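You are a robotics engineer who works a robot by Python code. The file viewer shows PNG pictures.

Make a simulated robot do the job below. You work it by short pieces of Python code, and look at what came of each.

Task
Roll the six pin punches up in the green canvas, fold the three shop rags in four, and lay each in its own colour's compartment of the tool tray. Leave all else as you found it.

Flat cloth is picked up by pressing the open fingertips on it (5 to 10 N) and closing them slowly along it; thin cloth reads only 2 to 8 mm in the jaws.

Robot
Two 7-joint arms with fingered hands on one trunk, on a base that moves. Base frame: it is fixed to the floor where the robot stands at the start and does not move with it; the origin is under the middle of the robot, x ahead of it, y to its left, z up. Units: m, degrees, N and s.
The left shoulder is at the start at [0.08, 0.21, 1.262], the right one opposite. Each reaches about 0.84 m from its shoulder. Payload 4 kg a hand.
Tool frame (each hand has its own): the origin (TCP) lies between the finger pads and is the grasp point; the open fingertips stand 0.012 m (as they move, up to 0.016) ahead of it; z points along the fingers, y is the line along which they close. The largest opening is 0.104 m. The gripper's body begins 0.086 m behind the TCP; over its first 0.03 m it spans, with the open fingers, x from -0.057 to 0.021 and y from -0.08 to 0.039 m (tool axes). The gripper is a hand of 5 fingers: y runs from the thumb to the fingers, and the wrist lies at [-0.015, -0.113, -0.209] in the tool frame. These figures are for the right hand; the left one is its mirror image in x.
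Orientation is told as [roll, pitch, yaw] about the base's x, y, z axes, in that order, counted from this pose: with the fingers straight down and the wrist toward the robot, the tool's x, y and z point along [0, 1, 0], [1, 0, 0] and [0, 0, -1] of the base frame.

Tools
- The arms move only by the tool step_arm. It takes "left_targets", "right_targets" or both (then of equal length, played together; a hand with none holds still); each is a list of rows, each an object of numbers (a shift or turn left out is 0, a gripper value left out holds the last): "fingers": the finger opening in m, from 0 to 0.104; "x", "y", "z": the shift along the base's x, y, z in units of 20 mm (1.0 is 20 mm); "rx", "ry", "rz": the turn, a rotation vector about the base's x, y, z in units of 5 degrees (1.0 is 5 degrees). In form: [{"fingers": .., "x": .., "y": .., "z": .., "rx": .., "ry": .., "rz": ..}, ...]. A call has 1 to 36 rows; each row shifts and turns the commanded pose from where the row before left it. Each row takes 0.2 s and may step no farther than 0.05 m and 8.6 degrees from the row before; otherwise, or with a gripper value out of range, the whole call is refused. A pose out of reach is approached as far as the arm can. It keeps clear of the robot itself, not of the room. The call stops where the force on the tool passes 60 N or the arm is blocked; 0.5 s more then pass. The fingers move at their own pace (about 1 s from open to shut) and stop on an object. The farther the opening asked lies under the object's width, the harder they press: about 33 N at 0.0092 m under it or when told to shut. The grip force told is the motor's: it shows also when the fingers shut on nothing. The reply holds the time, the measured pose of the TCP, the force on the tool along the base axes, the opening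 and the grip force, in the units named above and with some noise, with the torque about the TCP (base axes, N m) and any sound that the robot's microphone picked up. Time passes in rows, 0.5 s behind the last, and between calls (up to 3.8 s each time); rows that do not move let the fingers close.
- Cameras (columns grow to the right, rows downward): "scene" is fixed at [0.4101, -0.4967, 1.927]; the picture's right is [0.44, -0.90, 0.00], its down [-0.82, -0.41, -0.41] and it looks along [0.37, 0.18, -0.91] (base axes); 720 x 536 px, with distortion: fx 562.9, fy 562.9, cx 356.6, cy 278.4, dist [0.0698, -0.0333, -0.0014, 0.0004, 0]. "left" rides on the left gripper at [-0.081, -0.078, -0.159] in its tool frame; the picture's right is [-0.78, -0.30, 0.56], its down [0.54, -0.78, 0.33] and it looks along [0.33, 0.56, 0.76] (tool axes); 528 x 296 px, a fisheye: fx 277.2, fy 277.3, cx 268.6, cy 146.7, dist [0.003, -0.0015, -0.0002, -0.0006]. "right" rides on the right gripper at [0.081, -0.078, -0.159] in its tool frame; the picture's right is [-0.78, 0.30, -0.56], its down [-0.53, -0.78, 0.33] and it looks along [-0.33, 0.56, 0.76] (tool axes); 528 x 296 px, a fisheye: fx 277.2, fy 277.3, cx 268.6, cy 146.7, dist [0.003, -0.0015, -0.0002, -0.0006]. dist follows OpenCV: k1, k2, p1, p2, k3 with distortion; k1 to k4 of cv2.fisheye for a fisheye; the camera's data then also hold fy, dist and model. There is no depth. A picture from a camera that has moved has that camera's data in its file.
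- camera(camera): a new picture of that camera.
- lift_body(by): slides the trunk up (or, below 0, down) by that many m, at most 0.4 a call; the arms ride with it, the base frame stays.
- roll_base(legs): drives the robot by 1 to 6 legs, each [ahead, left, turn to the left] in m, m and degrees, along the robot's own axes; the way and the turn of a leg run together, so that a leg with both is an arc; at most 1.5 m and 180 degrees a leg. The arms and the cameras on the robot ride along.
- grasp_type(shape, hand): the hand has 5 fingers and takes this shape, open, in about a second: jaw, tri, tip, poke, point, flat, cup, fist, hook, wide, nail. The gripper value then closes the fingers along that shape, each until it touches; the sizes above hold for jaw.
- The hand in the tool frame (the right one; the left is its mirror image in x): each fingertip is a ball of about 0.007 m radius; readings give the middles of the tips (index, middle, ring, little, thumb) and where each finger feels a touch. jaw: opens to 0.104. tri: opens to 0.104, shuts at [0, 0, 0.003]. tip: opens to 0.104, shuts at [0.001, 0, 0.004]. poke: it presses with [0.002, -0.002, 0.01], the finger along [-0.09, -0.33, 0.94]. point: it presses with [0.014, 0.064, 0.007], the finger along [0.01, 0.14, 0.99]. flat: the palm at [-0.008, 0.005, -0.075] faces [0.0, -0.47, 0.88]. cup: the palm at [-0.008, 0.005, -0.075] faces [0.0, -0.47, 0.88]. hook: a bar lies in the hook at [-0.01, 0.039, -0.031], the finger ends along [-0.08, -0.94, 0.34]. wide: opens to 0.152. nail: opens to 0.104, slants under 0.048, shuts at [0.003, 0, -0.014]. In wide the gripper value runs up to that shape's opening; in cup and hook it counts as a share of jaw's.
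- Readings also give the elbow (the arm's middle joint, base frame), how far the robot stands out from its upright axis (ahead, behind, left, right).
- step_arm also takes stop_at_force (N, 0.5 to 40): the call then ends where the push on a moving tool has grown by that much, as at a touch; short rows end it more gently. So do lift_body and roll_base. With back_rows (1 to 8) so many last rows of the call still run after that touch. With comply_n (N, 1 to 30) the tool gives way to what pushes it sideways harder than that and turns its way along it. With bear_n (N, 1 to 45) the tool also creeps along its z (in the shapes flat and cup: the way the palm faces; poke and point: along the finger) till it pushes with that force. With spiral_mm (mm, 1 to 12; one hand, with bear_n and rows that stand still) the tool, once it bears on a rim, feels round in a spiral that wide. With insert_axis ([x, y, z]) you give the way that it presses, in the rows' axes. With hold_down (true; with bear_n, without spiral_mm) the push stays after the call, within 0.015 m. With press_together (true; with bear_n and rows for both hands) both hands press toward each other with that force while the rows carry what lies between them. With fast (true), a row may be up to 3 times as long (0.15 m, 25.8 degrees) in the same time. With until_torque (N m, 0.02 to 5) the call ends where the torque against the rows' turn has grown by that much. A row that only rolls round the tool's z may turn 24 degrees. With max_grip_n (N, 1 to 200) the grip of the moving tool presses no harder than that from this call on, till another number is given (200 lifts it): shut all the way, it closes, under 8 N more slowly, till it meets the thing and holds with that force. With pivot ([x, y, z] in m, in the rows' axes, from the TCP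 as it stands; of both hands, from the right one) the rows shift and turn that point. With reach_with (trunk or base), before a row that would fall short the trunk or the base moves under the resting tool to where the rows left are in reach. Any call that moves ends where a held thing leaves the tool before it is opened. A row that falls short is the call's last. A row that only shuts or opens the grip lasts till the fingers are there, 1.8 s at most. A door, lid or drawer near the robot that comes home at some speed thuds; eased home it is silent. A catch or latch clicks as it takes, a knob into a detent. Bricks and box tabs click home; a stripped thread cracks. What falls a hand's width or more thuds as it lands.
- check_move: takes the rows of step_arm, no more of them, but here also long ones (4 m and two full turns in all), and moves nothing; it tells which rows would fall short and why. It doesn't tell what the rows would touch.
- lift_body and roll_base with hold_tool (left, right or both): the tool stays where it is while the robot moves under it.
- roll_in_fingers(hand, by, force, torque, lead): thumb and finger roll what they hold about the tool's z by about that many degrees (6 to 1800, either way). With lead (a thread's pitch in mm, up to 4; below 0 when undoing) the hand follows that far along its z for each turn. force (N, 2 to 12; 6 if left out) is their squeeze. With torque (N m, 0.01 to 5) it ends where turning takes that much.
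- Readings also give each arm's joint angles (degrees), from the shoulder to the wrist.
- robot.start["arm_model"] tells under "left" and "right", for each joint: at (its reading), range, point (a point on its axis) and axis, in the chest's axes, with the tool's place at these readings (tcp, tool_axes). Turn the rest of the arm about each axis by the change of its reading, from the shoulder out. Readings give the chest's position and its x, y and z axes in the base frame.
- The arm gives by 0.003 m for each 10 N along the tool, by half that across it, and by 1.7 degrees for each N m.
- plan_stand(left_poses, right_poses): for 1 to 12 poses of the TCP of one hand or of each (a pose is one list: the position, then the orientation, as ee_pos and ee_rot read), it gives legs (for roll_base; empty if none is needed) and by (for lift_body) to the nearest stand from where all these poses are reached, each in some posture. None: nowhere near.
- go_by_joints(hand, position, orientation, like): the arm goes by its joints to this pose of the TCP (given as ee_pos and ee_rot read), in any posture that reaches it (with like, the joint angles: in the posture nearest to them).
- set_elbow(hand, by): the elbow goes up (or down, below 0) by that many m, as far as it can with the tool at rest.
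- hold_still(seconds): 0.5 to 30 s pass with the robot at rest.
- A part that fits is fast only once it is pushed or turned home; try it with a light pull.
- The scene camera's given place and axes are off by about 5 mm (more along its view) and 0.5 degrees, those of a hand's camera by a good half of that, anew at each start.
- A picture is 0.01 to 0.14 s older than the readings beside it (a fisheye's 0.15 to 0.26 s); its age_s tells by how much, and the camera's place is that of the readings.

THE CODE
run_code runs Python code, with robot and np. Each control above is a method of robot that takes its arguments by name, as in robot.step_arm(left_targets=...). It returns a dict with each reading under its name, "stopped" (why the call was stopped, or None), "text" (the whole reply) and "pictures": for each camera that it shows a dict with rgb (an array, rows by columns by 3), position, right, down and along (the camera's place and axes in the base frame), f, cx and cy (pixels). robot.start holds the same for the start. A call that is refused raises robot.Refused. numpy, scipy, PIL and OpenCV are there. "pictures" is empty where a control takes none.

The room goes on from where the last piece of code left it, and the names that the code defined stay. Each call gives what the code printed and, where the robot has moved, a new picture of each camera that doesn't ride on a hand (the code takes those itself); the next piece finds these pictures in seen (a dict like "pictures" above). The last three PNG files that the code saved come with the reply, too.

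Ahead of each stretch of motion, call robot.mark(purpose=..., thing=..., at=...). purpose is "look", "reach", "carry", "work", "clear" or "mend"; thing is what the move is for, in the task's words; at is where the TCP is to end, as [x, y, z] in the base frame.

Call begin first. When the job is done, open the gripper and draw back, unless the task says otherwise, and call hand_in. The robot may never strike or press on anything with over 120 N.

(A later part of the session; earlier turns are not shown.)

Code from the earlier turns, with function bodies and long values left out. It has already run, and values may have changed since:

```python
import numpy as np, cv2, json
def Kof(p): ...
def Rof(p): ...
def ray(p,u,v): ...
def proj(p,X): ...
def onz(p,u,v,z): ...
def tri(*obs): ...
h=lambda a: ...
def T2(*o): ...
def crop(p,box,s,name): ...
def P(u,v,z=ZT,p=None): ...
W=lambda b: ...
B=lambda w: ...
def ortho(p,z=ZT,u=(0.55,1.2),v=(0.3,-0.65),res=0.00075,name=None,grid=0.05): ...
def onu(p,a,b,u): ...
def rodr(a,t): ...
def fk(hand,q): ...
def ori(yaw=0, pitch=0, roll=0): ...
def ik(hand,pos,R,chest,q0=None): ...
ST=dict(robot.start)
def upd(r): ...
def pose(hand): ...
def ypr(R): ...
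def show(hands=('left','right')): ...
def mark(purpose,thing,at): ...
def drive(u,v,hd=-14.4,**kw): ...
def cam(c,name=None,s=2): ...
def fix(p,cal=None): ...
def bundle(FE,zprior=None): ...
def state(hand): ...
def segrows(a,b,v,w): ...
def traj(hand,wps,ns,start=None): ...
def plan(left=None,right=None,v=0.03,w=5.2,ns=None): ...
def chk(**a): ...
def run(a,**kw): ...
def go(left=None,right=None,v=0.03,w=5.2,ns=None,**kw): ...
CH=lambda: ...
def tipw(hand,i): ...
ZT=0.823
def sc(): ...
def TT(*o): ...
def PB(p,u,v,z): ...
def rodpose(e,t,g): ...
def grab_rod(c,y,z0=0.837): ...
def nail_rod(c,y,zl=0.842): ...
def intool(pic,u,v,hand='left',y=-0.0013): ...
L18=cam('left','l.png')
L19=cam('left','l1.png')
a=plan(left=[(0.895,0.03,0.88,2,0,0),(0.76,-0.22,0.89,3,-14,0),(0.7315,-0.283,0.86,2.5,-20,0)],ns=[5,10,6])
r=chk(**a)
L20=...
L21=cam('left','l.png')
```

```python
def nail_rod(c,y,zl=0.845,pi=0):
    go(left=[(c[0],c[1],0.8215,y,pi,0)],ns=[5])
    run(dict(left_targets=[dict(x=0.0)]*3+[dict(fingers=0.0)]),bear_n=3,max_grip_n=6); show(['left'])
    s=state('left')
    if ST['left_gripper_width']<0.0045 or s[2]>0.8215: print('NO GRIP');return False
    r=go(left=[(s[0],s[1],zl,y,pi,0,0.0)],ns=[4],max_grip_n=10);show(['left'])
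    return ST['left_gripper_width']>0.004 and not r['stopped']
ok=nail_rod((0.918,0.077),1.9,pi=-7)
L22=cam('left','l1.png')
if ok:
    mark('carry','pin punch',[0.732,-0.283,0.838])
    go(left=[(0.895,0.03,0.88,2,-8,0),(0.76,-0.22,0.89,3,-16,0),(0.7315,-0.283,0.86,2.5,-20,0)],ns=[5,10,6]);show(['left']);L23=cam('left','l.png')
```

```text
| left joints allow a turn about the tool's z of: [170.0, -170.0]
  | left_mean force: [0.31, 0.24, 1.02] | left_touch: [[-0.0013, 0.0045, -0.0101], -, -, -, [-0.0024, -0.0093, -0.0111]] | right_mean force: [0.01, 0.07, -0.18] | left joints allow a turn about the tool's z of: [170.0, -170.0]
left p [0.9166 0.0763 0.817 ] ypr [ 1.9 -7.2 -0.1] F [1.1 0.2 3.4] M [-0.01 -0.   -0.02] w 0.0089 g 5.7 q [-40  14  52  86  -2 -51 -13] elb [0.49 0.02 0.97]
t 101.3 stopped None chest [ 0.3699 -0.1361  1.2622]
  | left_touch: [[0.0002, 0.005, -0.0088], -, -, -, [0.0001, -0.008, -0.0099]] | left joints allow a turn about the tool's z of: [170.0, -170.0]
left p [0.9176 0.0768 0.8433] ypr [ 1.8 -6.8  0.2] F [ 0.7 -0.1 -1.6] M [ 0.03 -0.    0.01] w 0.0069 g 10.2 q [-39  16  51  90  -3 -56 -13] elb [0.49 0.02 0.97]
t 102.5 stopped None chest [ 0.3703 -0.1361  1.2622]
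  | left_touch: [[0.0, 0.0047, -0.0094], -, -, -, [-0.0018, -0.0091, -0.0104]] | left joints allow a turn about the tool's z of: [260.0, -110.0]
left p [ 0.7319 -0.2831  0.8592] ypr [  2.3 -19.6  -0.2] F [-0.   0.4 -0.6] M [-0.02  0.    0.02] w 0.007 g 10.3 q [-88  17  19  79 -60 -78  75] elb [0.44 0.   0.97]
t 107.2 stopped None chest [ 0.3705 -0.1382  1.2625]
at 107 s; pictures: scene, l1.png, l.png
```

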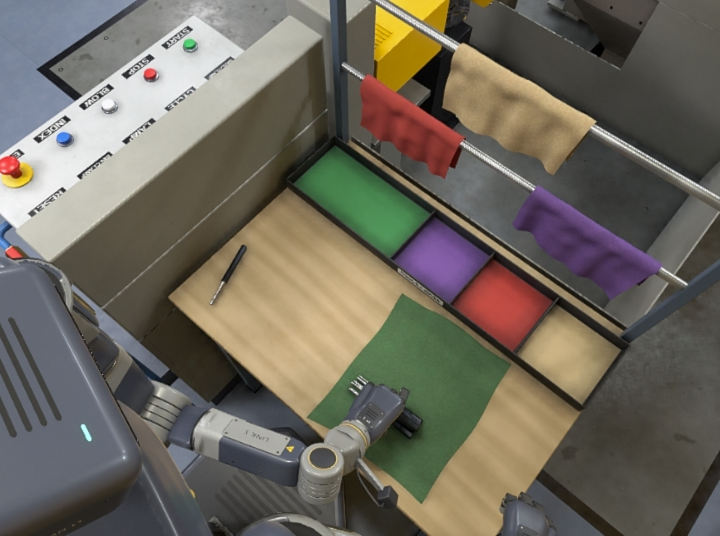

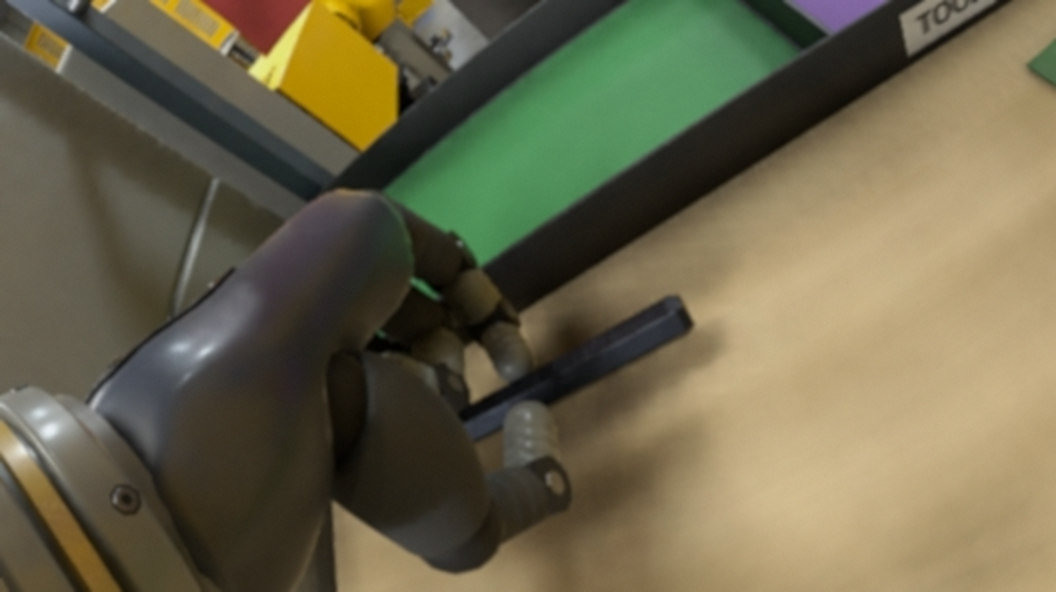

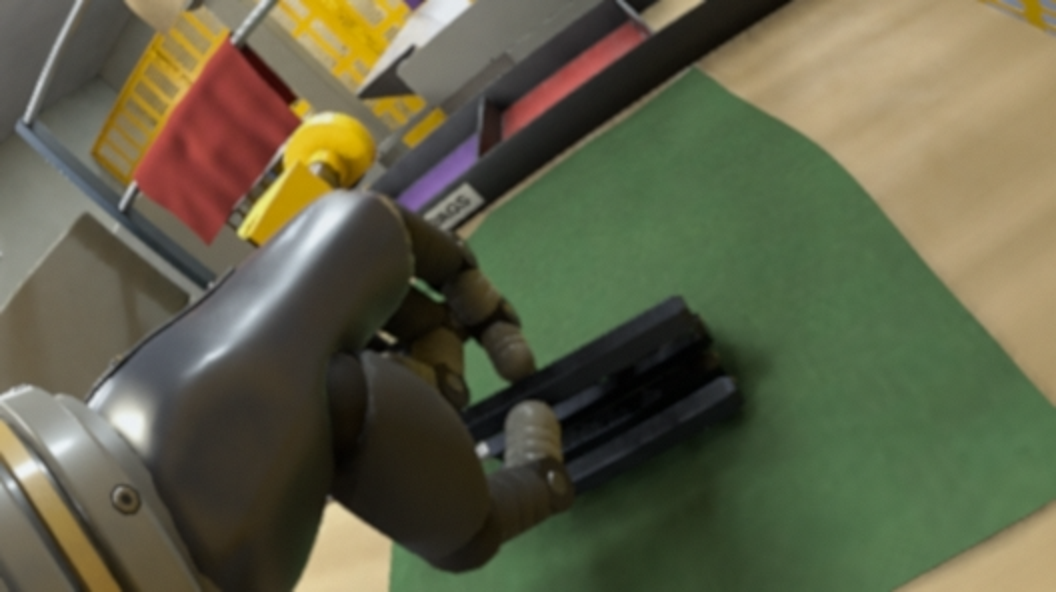

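```python
print(PB(L20,742,405,0.830),PB(L20,525,514,0.830),PB(L20,722,366,0.830),PB(L20,708,335,0.840))
go(left=[(0.7325,-0.2835,0.834,2.8,-20,0)],ns=[5]);show(['left'])
mark('clear','pin punch',[0.727,-0.2835,0.865])
go(left=[(0.7325,-0.2835,0.834,2.8,-20,0,0.015),(0.726,-0.2835,0.865,2.8,-18,0)],ns=[3,3])
L24=cam('left','l1.png')
c,y=rodpose((0.801,0.1895),(0.6585,0.146),0.061);y%=360;print(c,y)
a=plan(left=[(0.74,-0.05,0.89,50,-5,0,0.02),(c[0],c[1]-0.002,0.85,y,-4,0)]);r=chk(**a)
q,e,ea,pts=ik('left',np.array([c[0],c[1],0.82]),ori(y,-4),CH(),[-7,9,6,89,-38,-107,100]);print(q,e,pts[3],pts[5])
```

```text
[ 0.7144 -0.3405  0.83  ] [ 0.7114 -0.2489  0.83  ] [ 0.7331 -0.3388  0.83  ] [ 0.7401 -0.3401  0.84  ]
  | left_touch: [[-0.0011, 0.0044, -0.0102], -, -, -, [-0.0018, -0.0088, -0.0112]] | left joints allow a turn about the tool's z of: [250.0, -110.0]
left p [ 0.7316 -0.2835  0.8345] ypr [  2.8 -19.9   0.2] F [-0.4  0.2 -1.1] M [-0.03 -0.02 -0.01] w 0.0071 g 10.8 q [-87  17  19  75 -61 -76  80] elb [0.44 0.   0.97]
t 108.4 stopped None chest [ 0.3705 -0.1381  1.2625]
  | left joints allow a turn about the tool's z of: [260.0, -110.0]
[0.7427 0.1717] 106.97549946792975
21 rows: every row is in reach
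left fingertips at the last pose, as now bent (base frame): [[0.764, -0.006, 0.864], [0.754, -0.028, 0.898], [0.737, -0.031, 0.908], [0.726, -0.034, 0.912], [0.765, -0.037, 0.864]]
[  -8.7471    8.2887    4.336    88.9191  -41.0491 -109.4401  101.5694] 7.97440172167904e-05 [0.4715 0.0674 0.9628] [0.7656 0.0451 1.0207]
at 110 s; pictures: scene, l1.png
```

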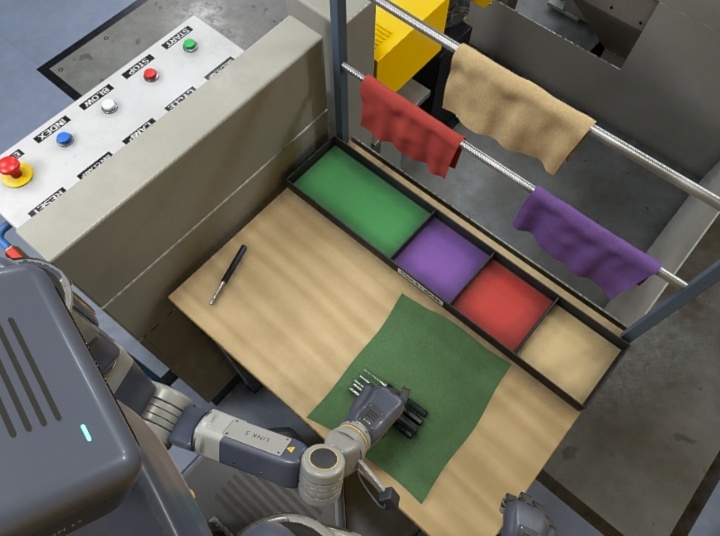

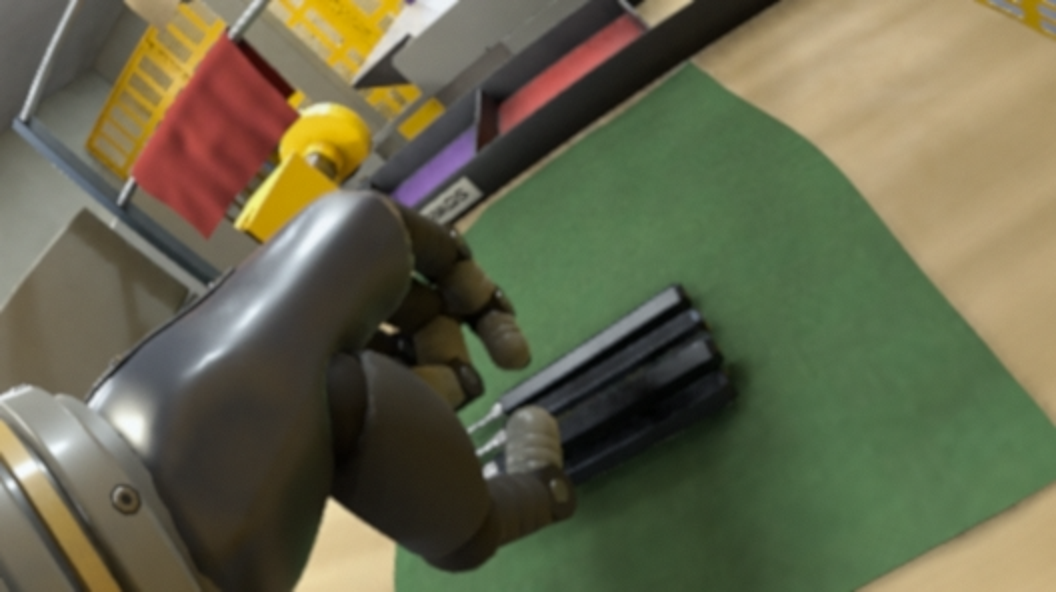

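```python
mark('reach','pin punch',[c[0],c[1],0.82])
run(a);show(['left'])
L25=cam('left','l.png')
ortho(fix(L25),z=ZT+0.006,u=(0.62,0.84),v=(0.26,0.06),res=0.0003,name='o.png',grid=0.02);
S=cam('scene');ortho(fix(S),z=ZT+0.008,u=(0.6,0.98),v=(-0.1,-0.46),res=0.0004,name='o2.png',grid=0.02);
```

```text
| left joints allow a turn about the tool's z of: [210.0, -120.0]
left p [0.7418 0.1708 0.8515] ypr [107.4  -4.5  -0.2] F [-0.  -0.6  1.5] M [ 0.01 -0.01  0.  ] w 0.0203 g 0.1 q [ -52   15   57   94  -55 -106   91] elb [0.48 0.01 0.97]
t 114.6 stopped None chest [ 0.3697 -0.1367  1.2629]
at 115 s; pictures: scene, l.png, o.png, o2.png
```

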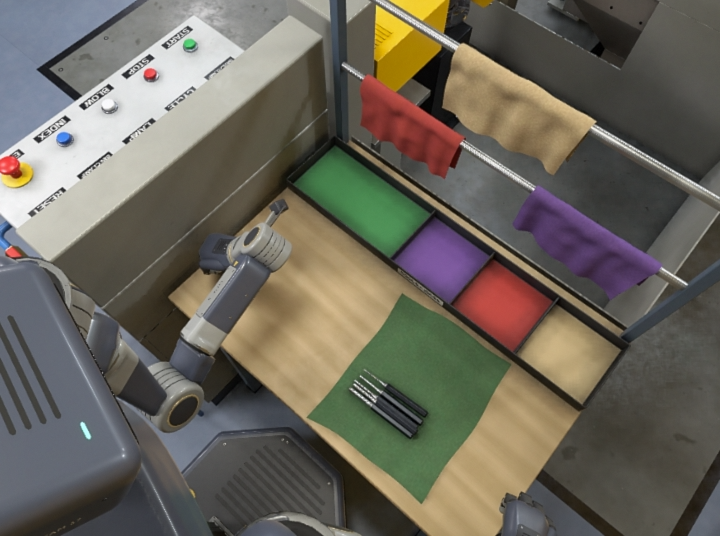

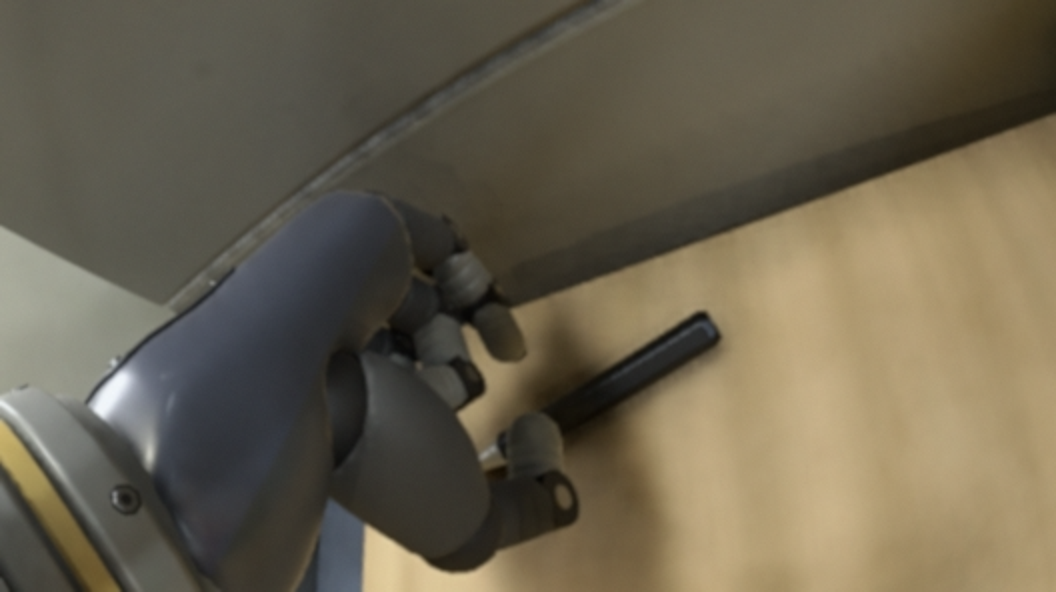

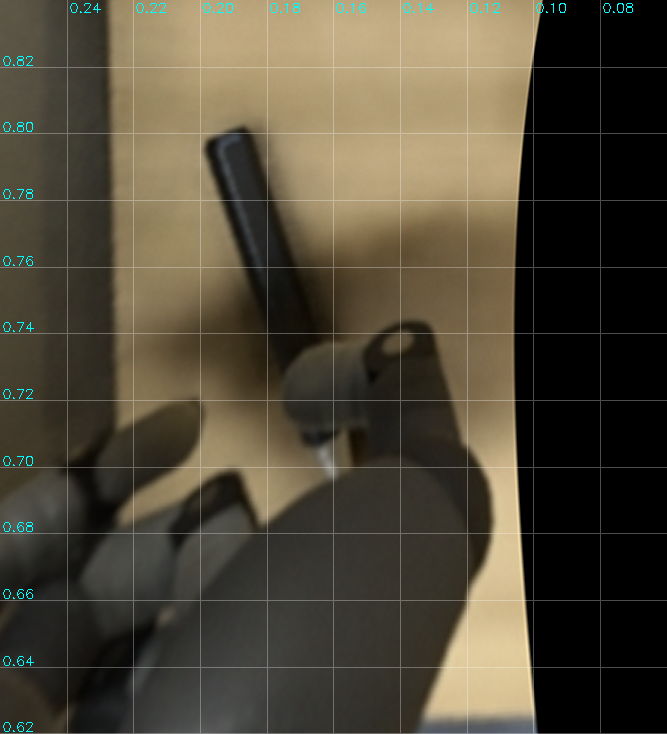

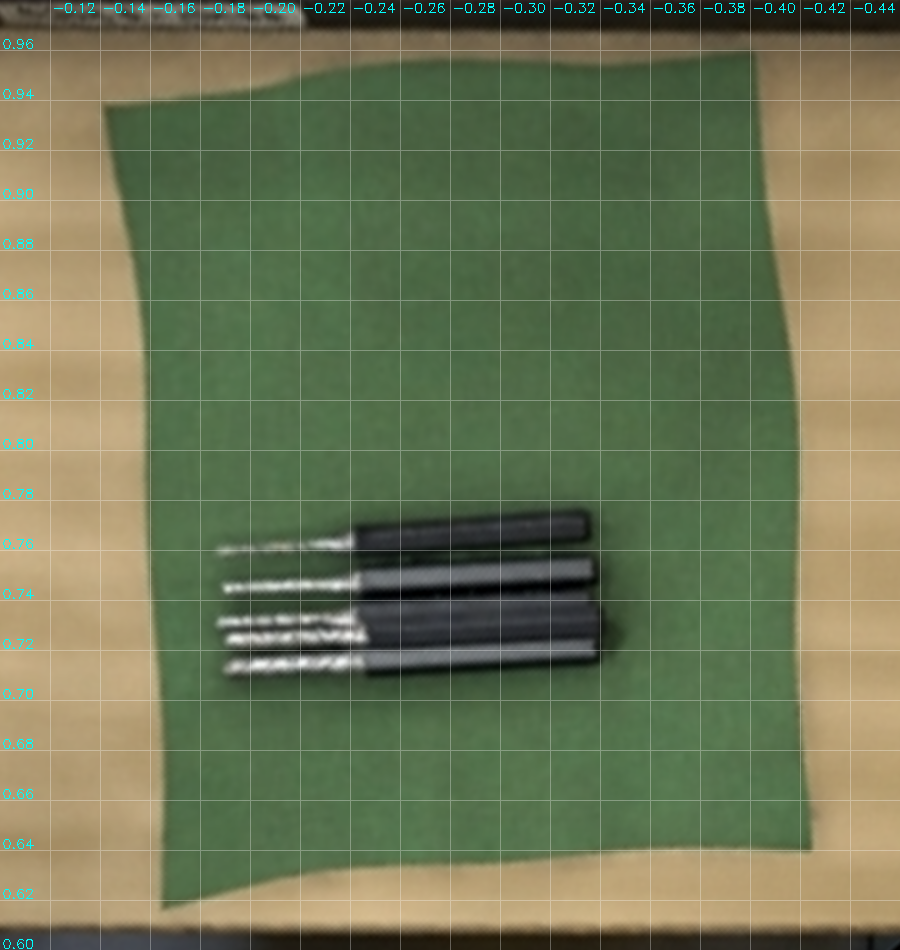

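```python
ok=nail_rod((0.7434,0.1762),106.7,pi=-3)
L26=cam('left','l1.png')
if ok:
    mark('carry','pin punch',[0.741,-0.281,0.836])
    a=plan(left=[(0.743,0.125,0.882,98,-2,0),(0.741,-0.17,0.89,25,10,0),(0.7405,-0.281,0.86,3,16,0)],ns=[6,13,8]);r=chk(**a)
    if r['text'].startswith('every'):
        run(a);show(['left']);L27=cam('left','l.png')
```

```text
| left joints allow a turn about the tool's z of: [130.0, -120.0]
  | left_mean force: [-0.24, -0.2, 1.12] | left_touch: [[-0.0001, 0.0064, -0.0091], -, -, -, [-0.0006, -0.0081, -0.009]] | right_mean force: [0.12, -0.01, -0.07] | left joints allow a turn about the tool's z of: [130.0, -120.0]
left p [0.7436 0.1765 0.8169] ypr [106.6  -2.7   0. ] F [ 0.6 -0.9  2.8] M [ 0.03 -0.    0.01] w 0.0105 g 5.7 q [ -52   13   58   90  -51 -102   94] elb [0.47 0.02 0.97]
t 118.6 stopped None chest [ 0.3695 -0.1368  1.2619]
  | left_touch: [[0.0009, 0.0058, -0.0081], -, -, -, [0.001, -0.0078, -0.0079]] | left joints allow a turn about the tool's z of: [210.0, -130.0]
left p [0.7437 0.1751 0.8449] ypr [106.6  -3.3  -0.1] F [ 0.8 -0.2 -1.4] M [ 0.02  0.   -0.01] w 0.009 g 10.3 q [ -51   14   57   94  -54 -105   90] elb [0.47 0.01 0.97]
t 119.9 stopped None chest [ 0.3698 -0.1374  1.2625]
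27 rows: every row is in reach
left fingertips at the last pose, as now bent (base frame): [[0.661, -0.461, 0.87], [0.663, -0.45, 0.916], [0.666, -0.434, 0.924], [0.668, -0.422, 0.929], [0.638, -0.456, 0.878]]
  | left_touch: [[0.0012, 0.0056, -0.0082], -, -, -, [0.0014, -0.0076, -0.0084]] | left joints allow a turn about the tool's z of: [150.0, -80.0]
left p [ 0.7407 -0.2816  0.8615] ypr [ 3.1 16.2  0.2] F [ 0.3 -0.4 -0.9] M [ 0.02 -0.04  0.02] w 0.009 g 10.3 q [-74  33  30  76 -31 -90  46] elb [ 0.48 -0.07  1.  ]
t 125.8 stopped None chest [ 0.3699 -0.1392  1.2626]
at 126 s; pictures: scene, l1.png, l.png
```

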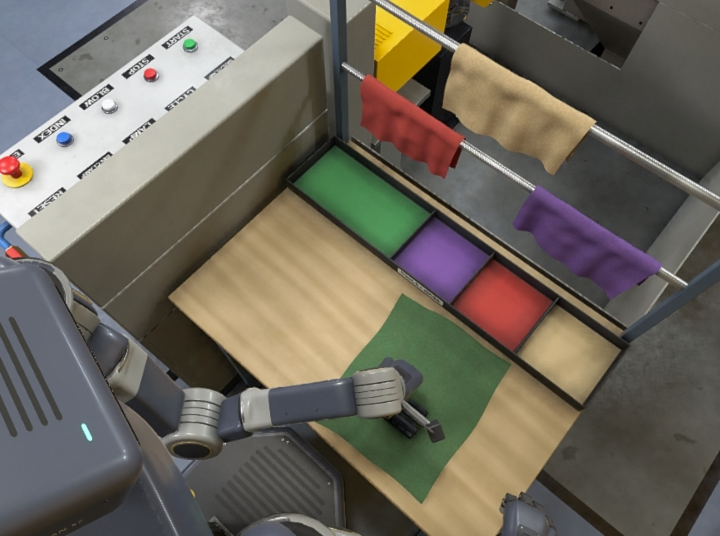

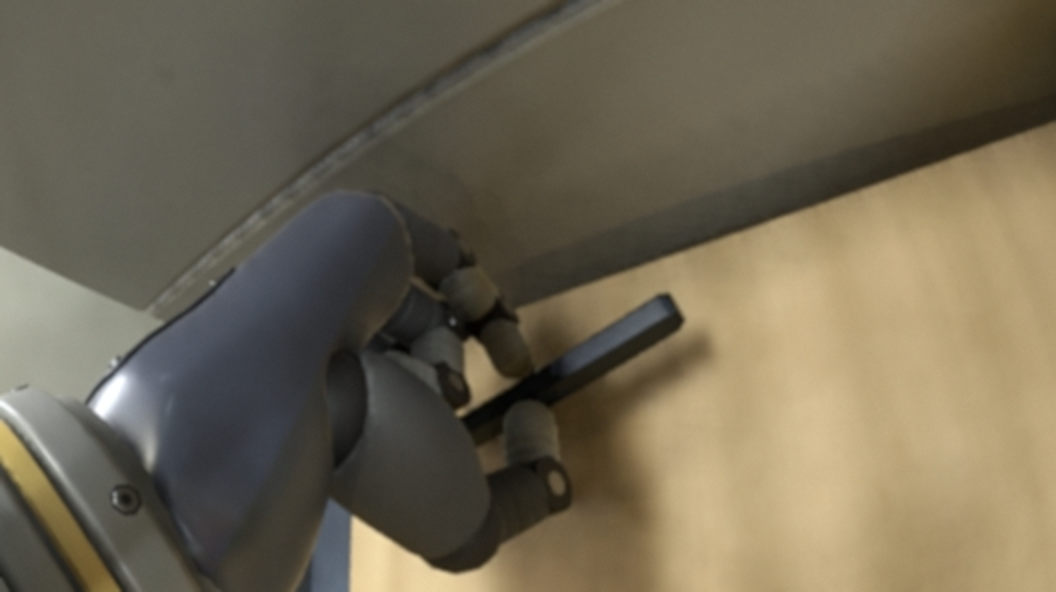

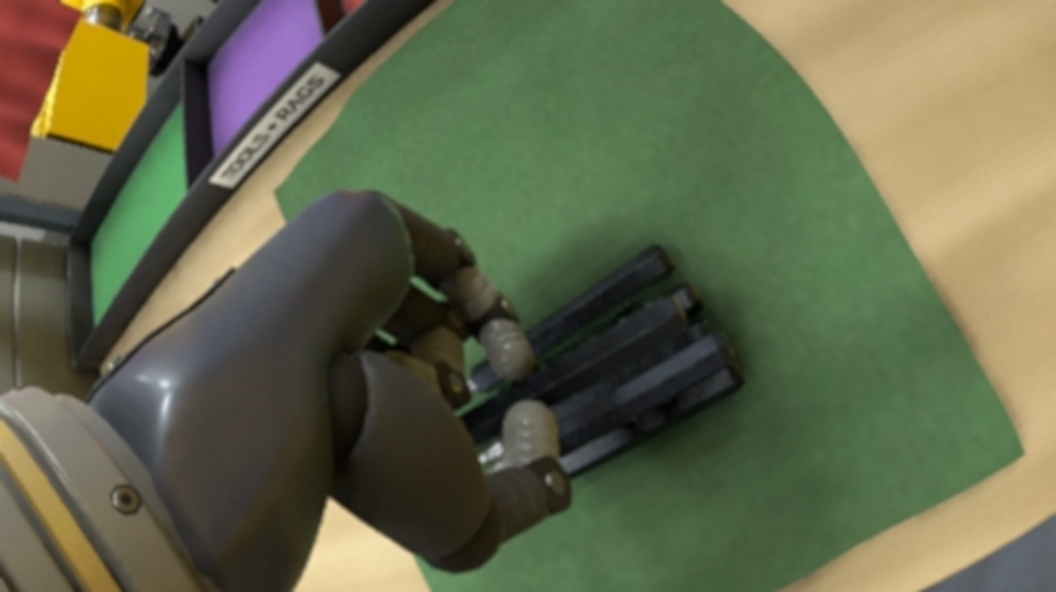

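```python
go(left=[(0.7415,-0.2815,0.8345,3,16,0)],ns=[5]);show(['left'])
mark('clear','pin punches',[0.67,-0.19,0.885])
go(left=[(0.7415,-0.2815,0.8345,3,16,0,0.018),(0.745,-0.2815,0.868,3,14,0),(0.675,-0.19,0.89,-10,0,0)],ns=[3,3,6]);show()
L28=cam('left','l.png');R28=cam('right','r.png')
S=cam('scene');ortho(fix(S),z=ZT+0.008,u=(0.6,0.98),v=(-0.1,-0.46),res=0.0004,name='o2.png',grid=0.02);
```

```text
| left_touch: [[0.0017, 0.0061, -0.0078], -, -, -, [0.001, -0.0077, -0.0077]] | left joints allow a turn about the tool's z of: [150.0, -70.0]
left p [ 0.7418 -0.2801  0.8314] ypr [ 3.1 16.2  0.1] F [ 0.9 -0.1 -0.1] M [-0.02 -0.01 -0.04] w 0.009 g 9.9 q [-74  31  30  72 -31 -86  48] elb [ 0.48 -0.06  1.  ]
t 127.1 stopped None chest [ 0.3699 -0.1391  1.2627]
  | left joints allow a turn about the tool's z of: [120.0, -170.0]
left p [ 0.6742 -0.1914  0.8908] ypr [-10.2  -0.2  -0.1] F [ 0.1 -1.  -0.5] M [-0.02 -0.01  0.  ] w 0.0185 g 0.0 q [-84   2  22 112 -29 -89  47] elb [0.44 0.08 0.96]
right p [ 0.6878 -0.5393  0.9235] ypr [14.9  0.   0. ] F [ 0.3 -0.   0. ] M [ 0.02  0.01 -0.02] w 0.0401 g 0.0 q [  39    9   23  112   35 -108  -63] elb [ 0.47 -0.36  0.97]
t 130.6 stopped None chest [ 0.3692 -0.1373  1.2631]
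at 131 s; pictures: scene, l.png, r.png, o2.png
```

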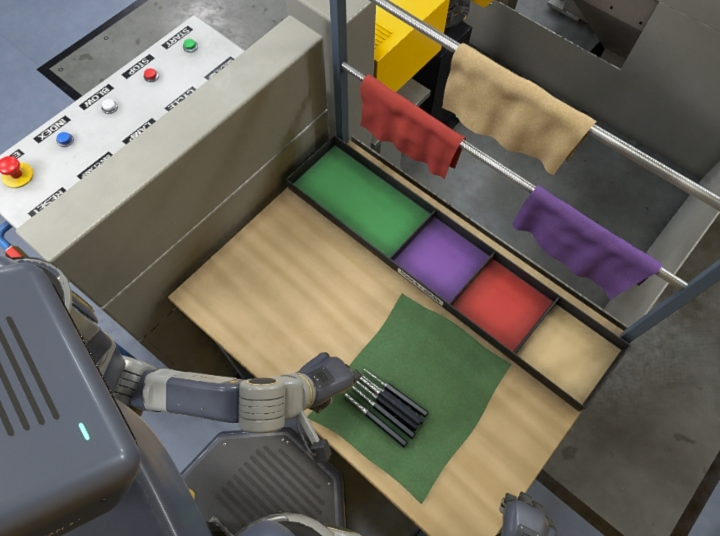

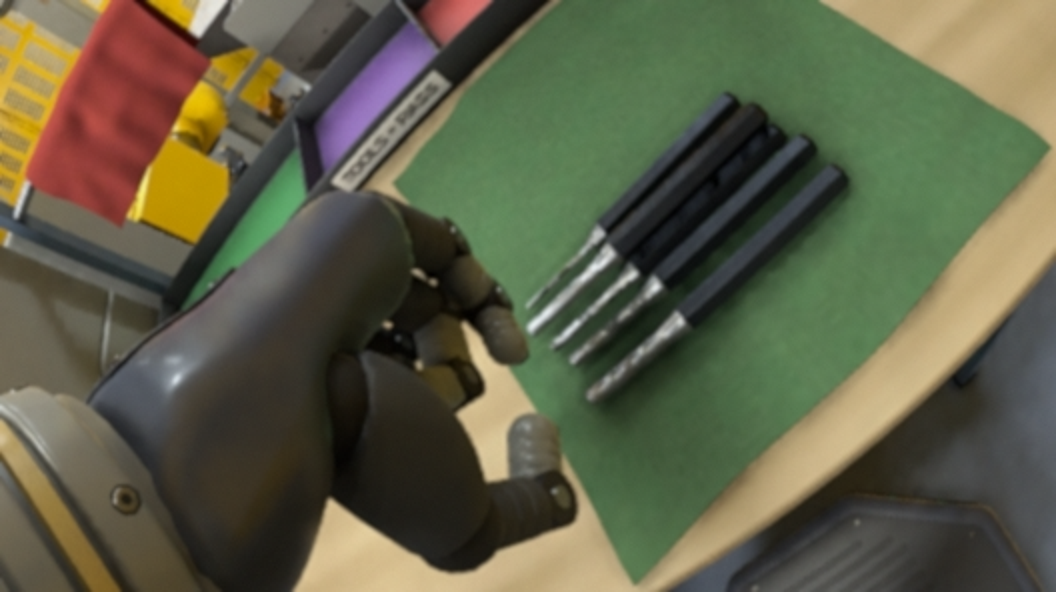

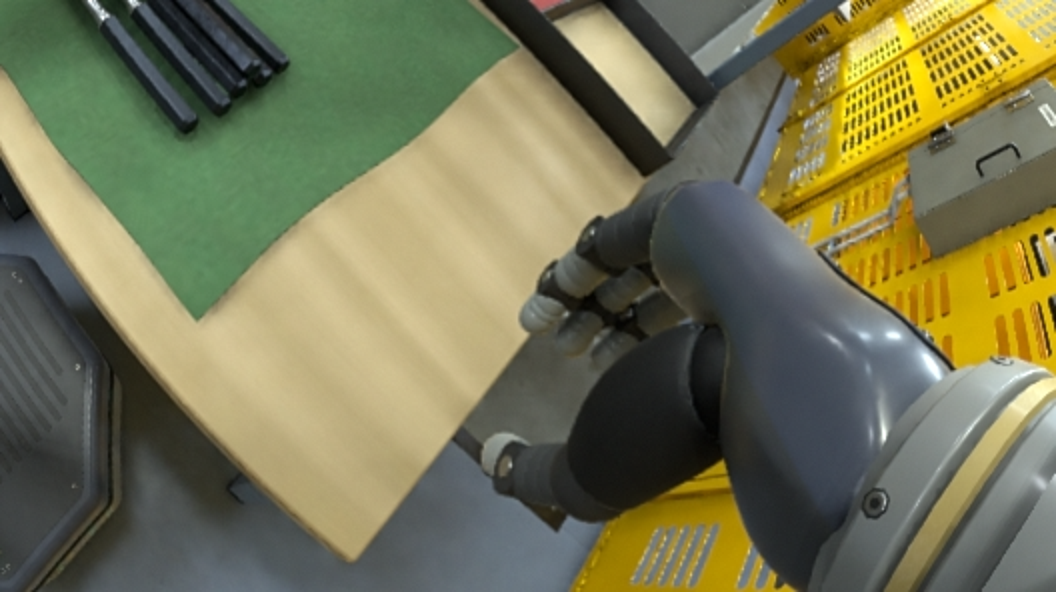

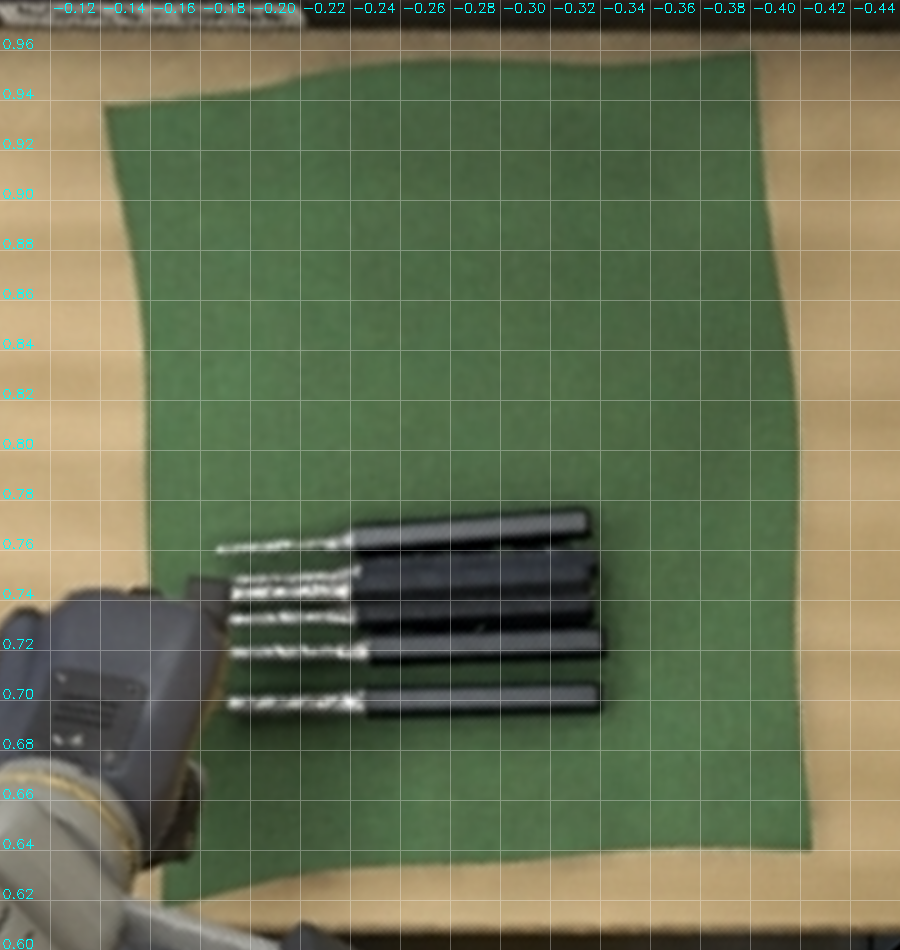

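```python
mark('reach','green canvas',[0.654,-0.193,0.835])
upd(robot.grasp_type(shape='tri',hand='left'));upd(robot.grasp_type(shape='tri',hand='right'))
a=plan(left=[(0.654,-0.193,0.87,-6,-2,0,0.036),(0.654,-0.193,0.842,-6,-2,0)],right=[(0.667,-0.392,0.87,14,-2,0,0.036),(0.667,-0.392,0.842,14,-2,0)],ns=[7,4]);r=chk(**a)
if r['text'].startswith('every'):
    run(a);show();print(ST['left_fingertips'],ST['right_fingertips']);L29=cam('left','l.png');R29=cam('right','r.png')
```

```text
11 rows: every row is in reach
left fingertips at the last pose, as now bent (base frame): [[0.639, -0.375, 0.842], [0.645, -0.359, 0.841], [0.586, -0.321, 0.897], [0.589, -0.31, 0.904], [0.53, -0.326, 0.838]]
right fingertips at the last pose, as now bent (base frame): [[0.606, -0.537, 0.84], [0.606, -0.555, 0.839], [0.539, -0.57, 0.891], [0.537, -0.582, 0.899], [0.489, -0.545, 0.837]]
  | left joints allow a turn about the tool's z of: [140.0, -160.0] | right joints allow a turn about the tool's z of: [0.0, -60.0]
left p [ 0.6539 -0.1906  0.8411] ypr [-6.1 -2.2  0.1] F [-1.   0.2 -0.6] M [-0.03  0.01 -0.01] w 0.0352 g 0.1 q [-88  -4  17 106 -34 -84  63] elb [0.44 0.11 0.97]
right p [ 0.6658 -0.39    0.8405] ypr [14.  -2.1  0.4] F [ 0.4 -0.7  0.5] M [-0.03 -0.01  0.01] w 0.0341 g 0.1 q [ 20 -30  12 122  35 -66 -50] elb [ 0.29 -0.29  1.01]
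t 135.4 stopped None chest [ 0.3688 -0.1371  1.2634]
[[-0.008, 0.0253, 0.0037], [0.0082, 0.025, 0.0032], [0.0258, -0.0069, -0.0555], [0.0376, -0.0082, -0.0611], [-0.0001, -0.0251, 0.0036]] [[0.009, 0.0251, 0.0041], [-0.0087, 0.0261, 0.0037], [-0.0255, -0.0071, -0.0549], [-0.0371, -0.0086, -0.0614], [0.0008, -0.0259, 0.0023]]
at 135 s; pictures: scene, l.png, r.png
```

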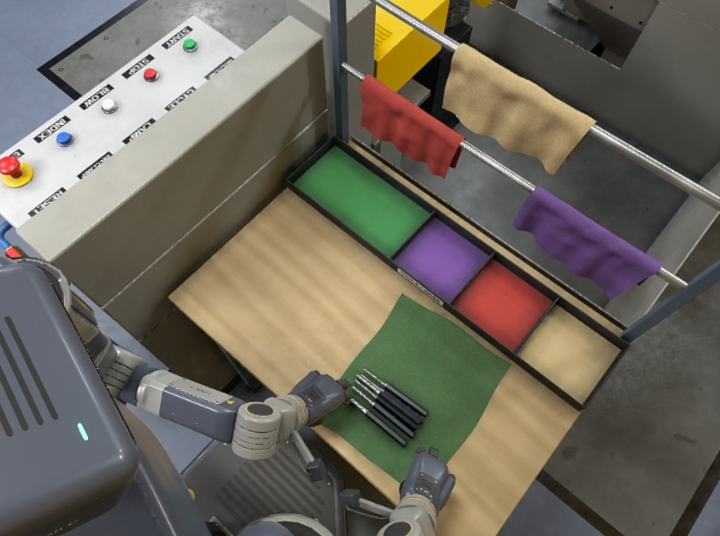

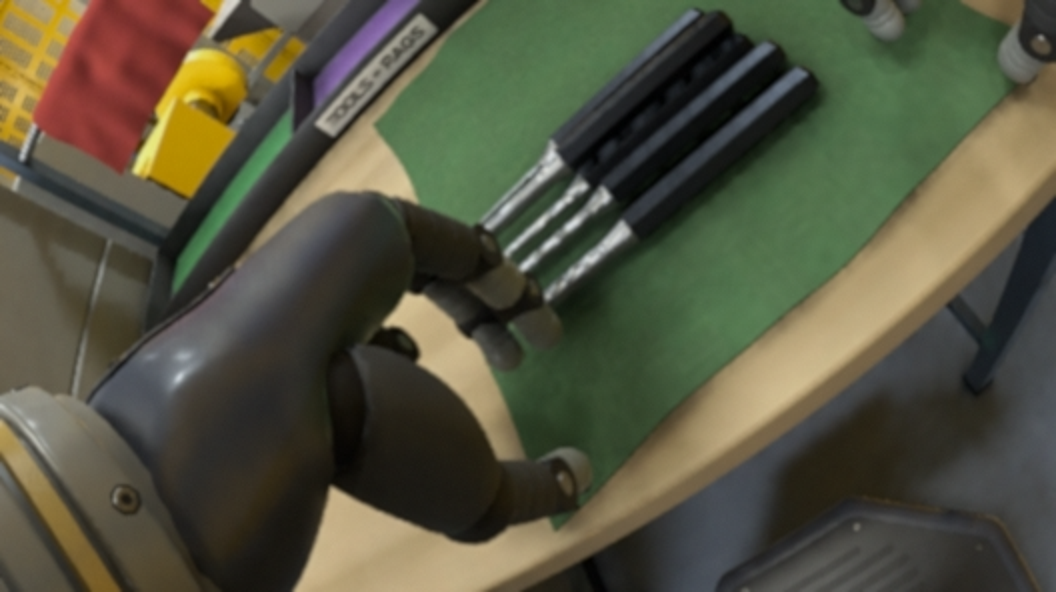

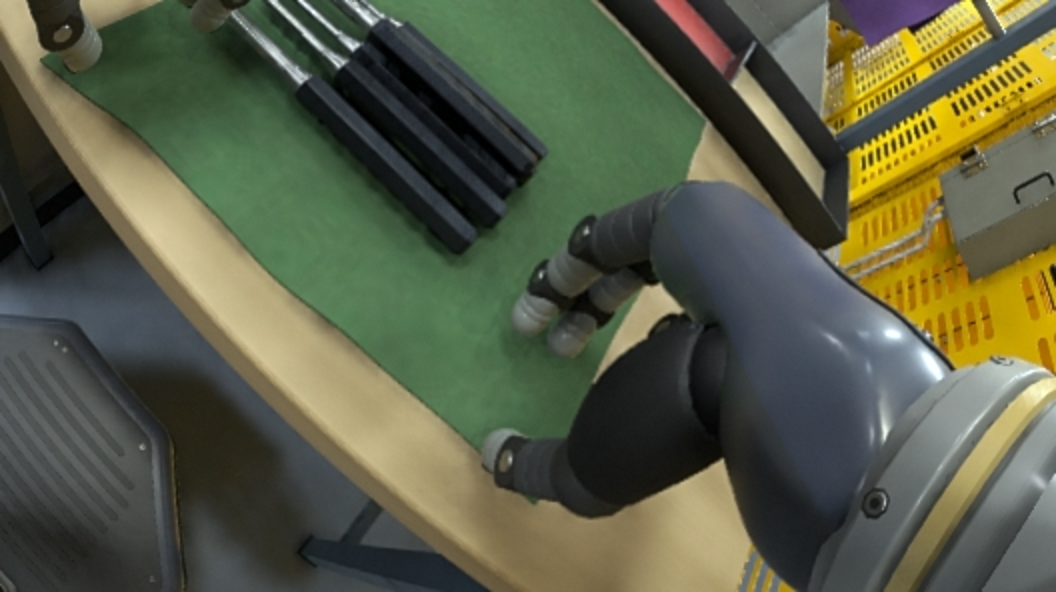

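```python
def pinch_rows(hand,w0,n,follow=0.0,pre=3,post=1):
    # follow>0: the fingers stay and the thumb comes; <0: the thumb stays
    p,R=pose(hand); d=R[:,1].copy(); d[2]=0; d/=np.linalg.norm(d)
    rows=[dict(x=0.0) for _ in range(pre)]
    for i in range(1,n+1):
        s=W(d*follow*w0/2/n)/0.02
        rows.append(dict(fingers=float(max(0,w0*(1-i/n))),x=float(s[0]),y=float(s[1])))
    return rows+[dict(x=0.0) for _ in range(post)]
go(left=[(0.655,-0.192,0.8365,-6,-1,0)],right=[(0.668,-0.392,0.8365,14,-1,0)],ns=[2])
mark('work','green canvas',[0.668,-0.193,0.835])
r=run(dict(left_targets=pinch_rows('left',0.036,7,0.8),right_targets=pinch_rows('right',0.036,7,0.8)),bear_n=5,max_grip_n=25)
show();print(ST['left_fingertips'],ST['right_fingertips']);L30=cam('left','l.png');R30=cam('right','r.png')
```

```text
| left joints allow a turn about the tool's z of: [140.0, -160.0] | right joints allow a turn about the tool's z of: [0.0, -60.0]
  | left joints allow a turn about the tool's z of: [140.0, -160.0] | right joints allow a turn about the tool's z of: [10.0, -70.0]
left p [ 0.6693 -0.1929  0.834 ] ypr [-5.8 -1.2 -0.4] F [0.2 0.3 5.9] M [0.04 0.03 0.01] w 0.0001 g 19.8 q [-86  -2  19 103 -32 -82  61] elb [0.44 0.1  0.96]
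right p [ 0.6808 -0.3892  0.8305] ypr [14.  -1.5 -0.6] F [-0.6 -1.1  6.9] M [ 0.   -0.04 -0.03] w 0.008 g 25.0 q [ 19 -26   9 119  31 -65 -47] elb [ 0.31 -0.29  1.  ]
t 139.0 stopped None chest [ 0.3683 -0.1373  1.2625]
[[-0.0098, 0.0029, 0.0034], [0.0079, 0.005, 0.0055], [0.0258, -0.0069, -0.0555], [0.0351, -0.0077, -0.0628], [0.0001, -0.0094, 0.004]] [[0.0088, 0.0104, 0.0031], [-0.0095, 0.0084, 0.0016], [-0.0252, -0.0047, -0.0657], [-0.0371, -0.006, -0.0698], [0.0012, -0.0001, -0.0004]]
at 139 s; pictures: scene, l.png, r.png
```

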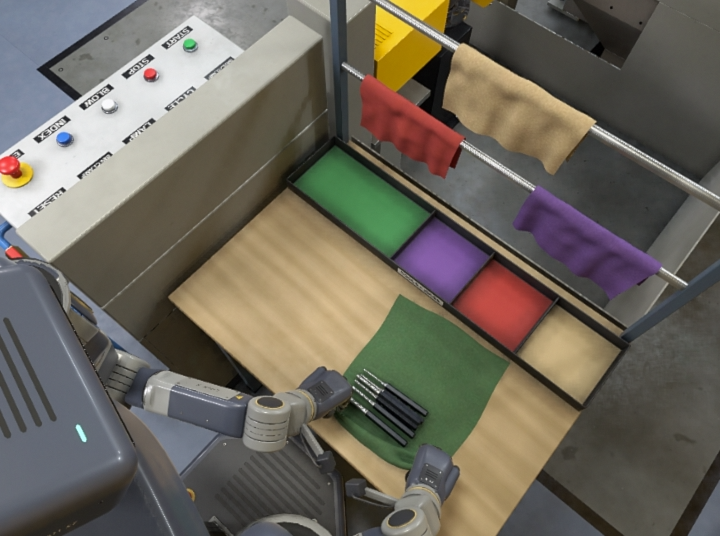

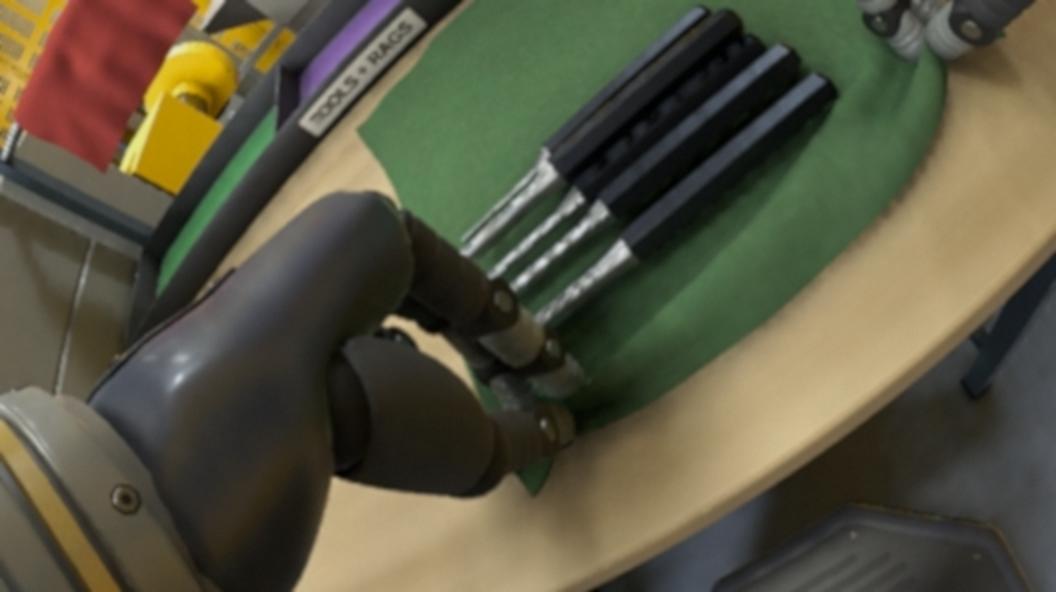

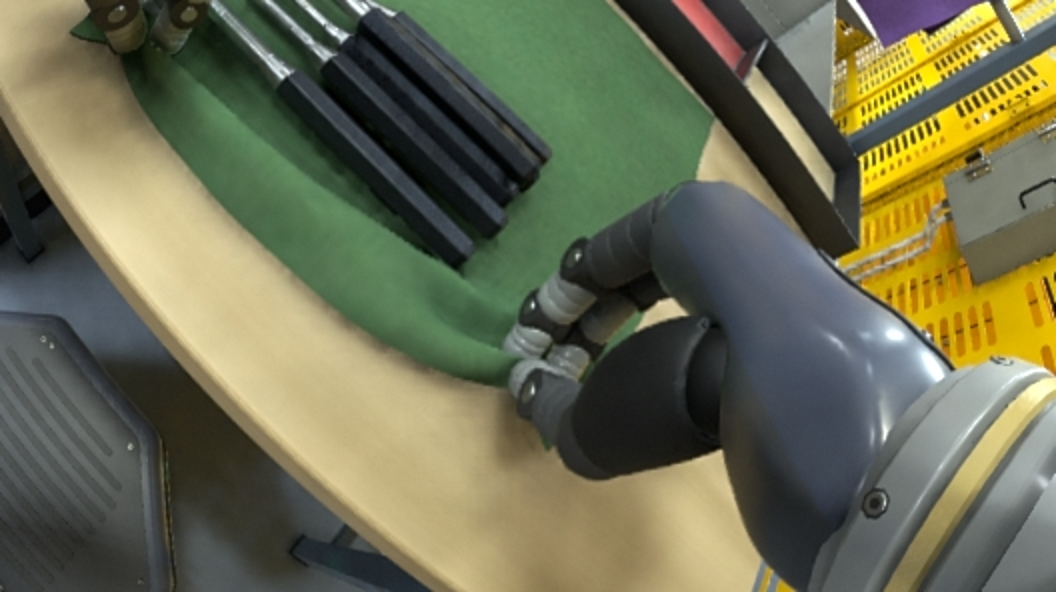

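```python
crop(L30,(200,150,340,270),8,'c1.png')
sl,sr=state('left'),state('right')
go(left=[(sl[0]+0.006,sl[1],0.86,-6,0,0)],right=[(sr[0]+0.006,sr[1],0.86,14,0,0)],ns=[5])
show();print(ST['left_fingertips'],ST['right_fingertips'],ST.get('left_touch'),ST.get('right_touch'));L31=cam('left','l.png');R31=cam('right','r.png')
```

```text
| left joints allow a turn about the tool's z of: [130.0, -160.0] | right joints allow a turn about the tool's z of: [30.0, -60.0]
left p [ 0.6761 -0.1932  0.8562] ypr [-6.2  0.1  0.2] F [ 0.3 -1.5 -0.3] M [0.03 0.01 0.  ] w 0.0001 g 25.1 q [-84   1  20 106 -31 -85  55] elb [0.44 0.09 0.96]
right p [ 0.6895 -0.3896  0.8586] ypr [13.9  0.4  0.2] F [ 0.3 -0.3  0.1] M [-0.07 -0.02 -0.03] w 0.0039 g 25.3 q [ 19 -22   9 123  28 -73 -42] elb [ 0.32 -0.3   0.99]
t 140.6 stopped None chest [ 0.3693 -0.1377  1.2625]
[[-0.0084, 0.0014, 0.0038], [0.0083, 0.0031, 0.0048], [0.0255, -0.0049, -0.0656], [0.0365, -0.0049, -0.0716], [0.0008, -0.0069, 0.0033]] [[0.0086, 0.0106, 0.0043], [-0.006, 0.0069, 0.0028], [-0.0252, -0.0047, -0.0657], [-0.0371, -0.006, -0.0698], [0.0045, -0.0003, 0.0003]] [[0.0017, 0.0061, -0.0078], None, None, None, [0.001, -0.0077, -0.0077]] None
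at 141 s; pictures: scene, c1.png, l.png, r.png
```

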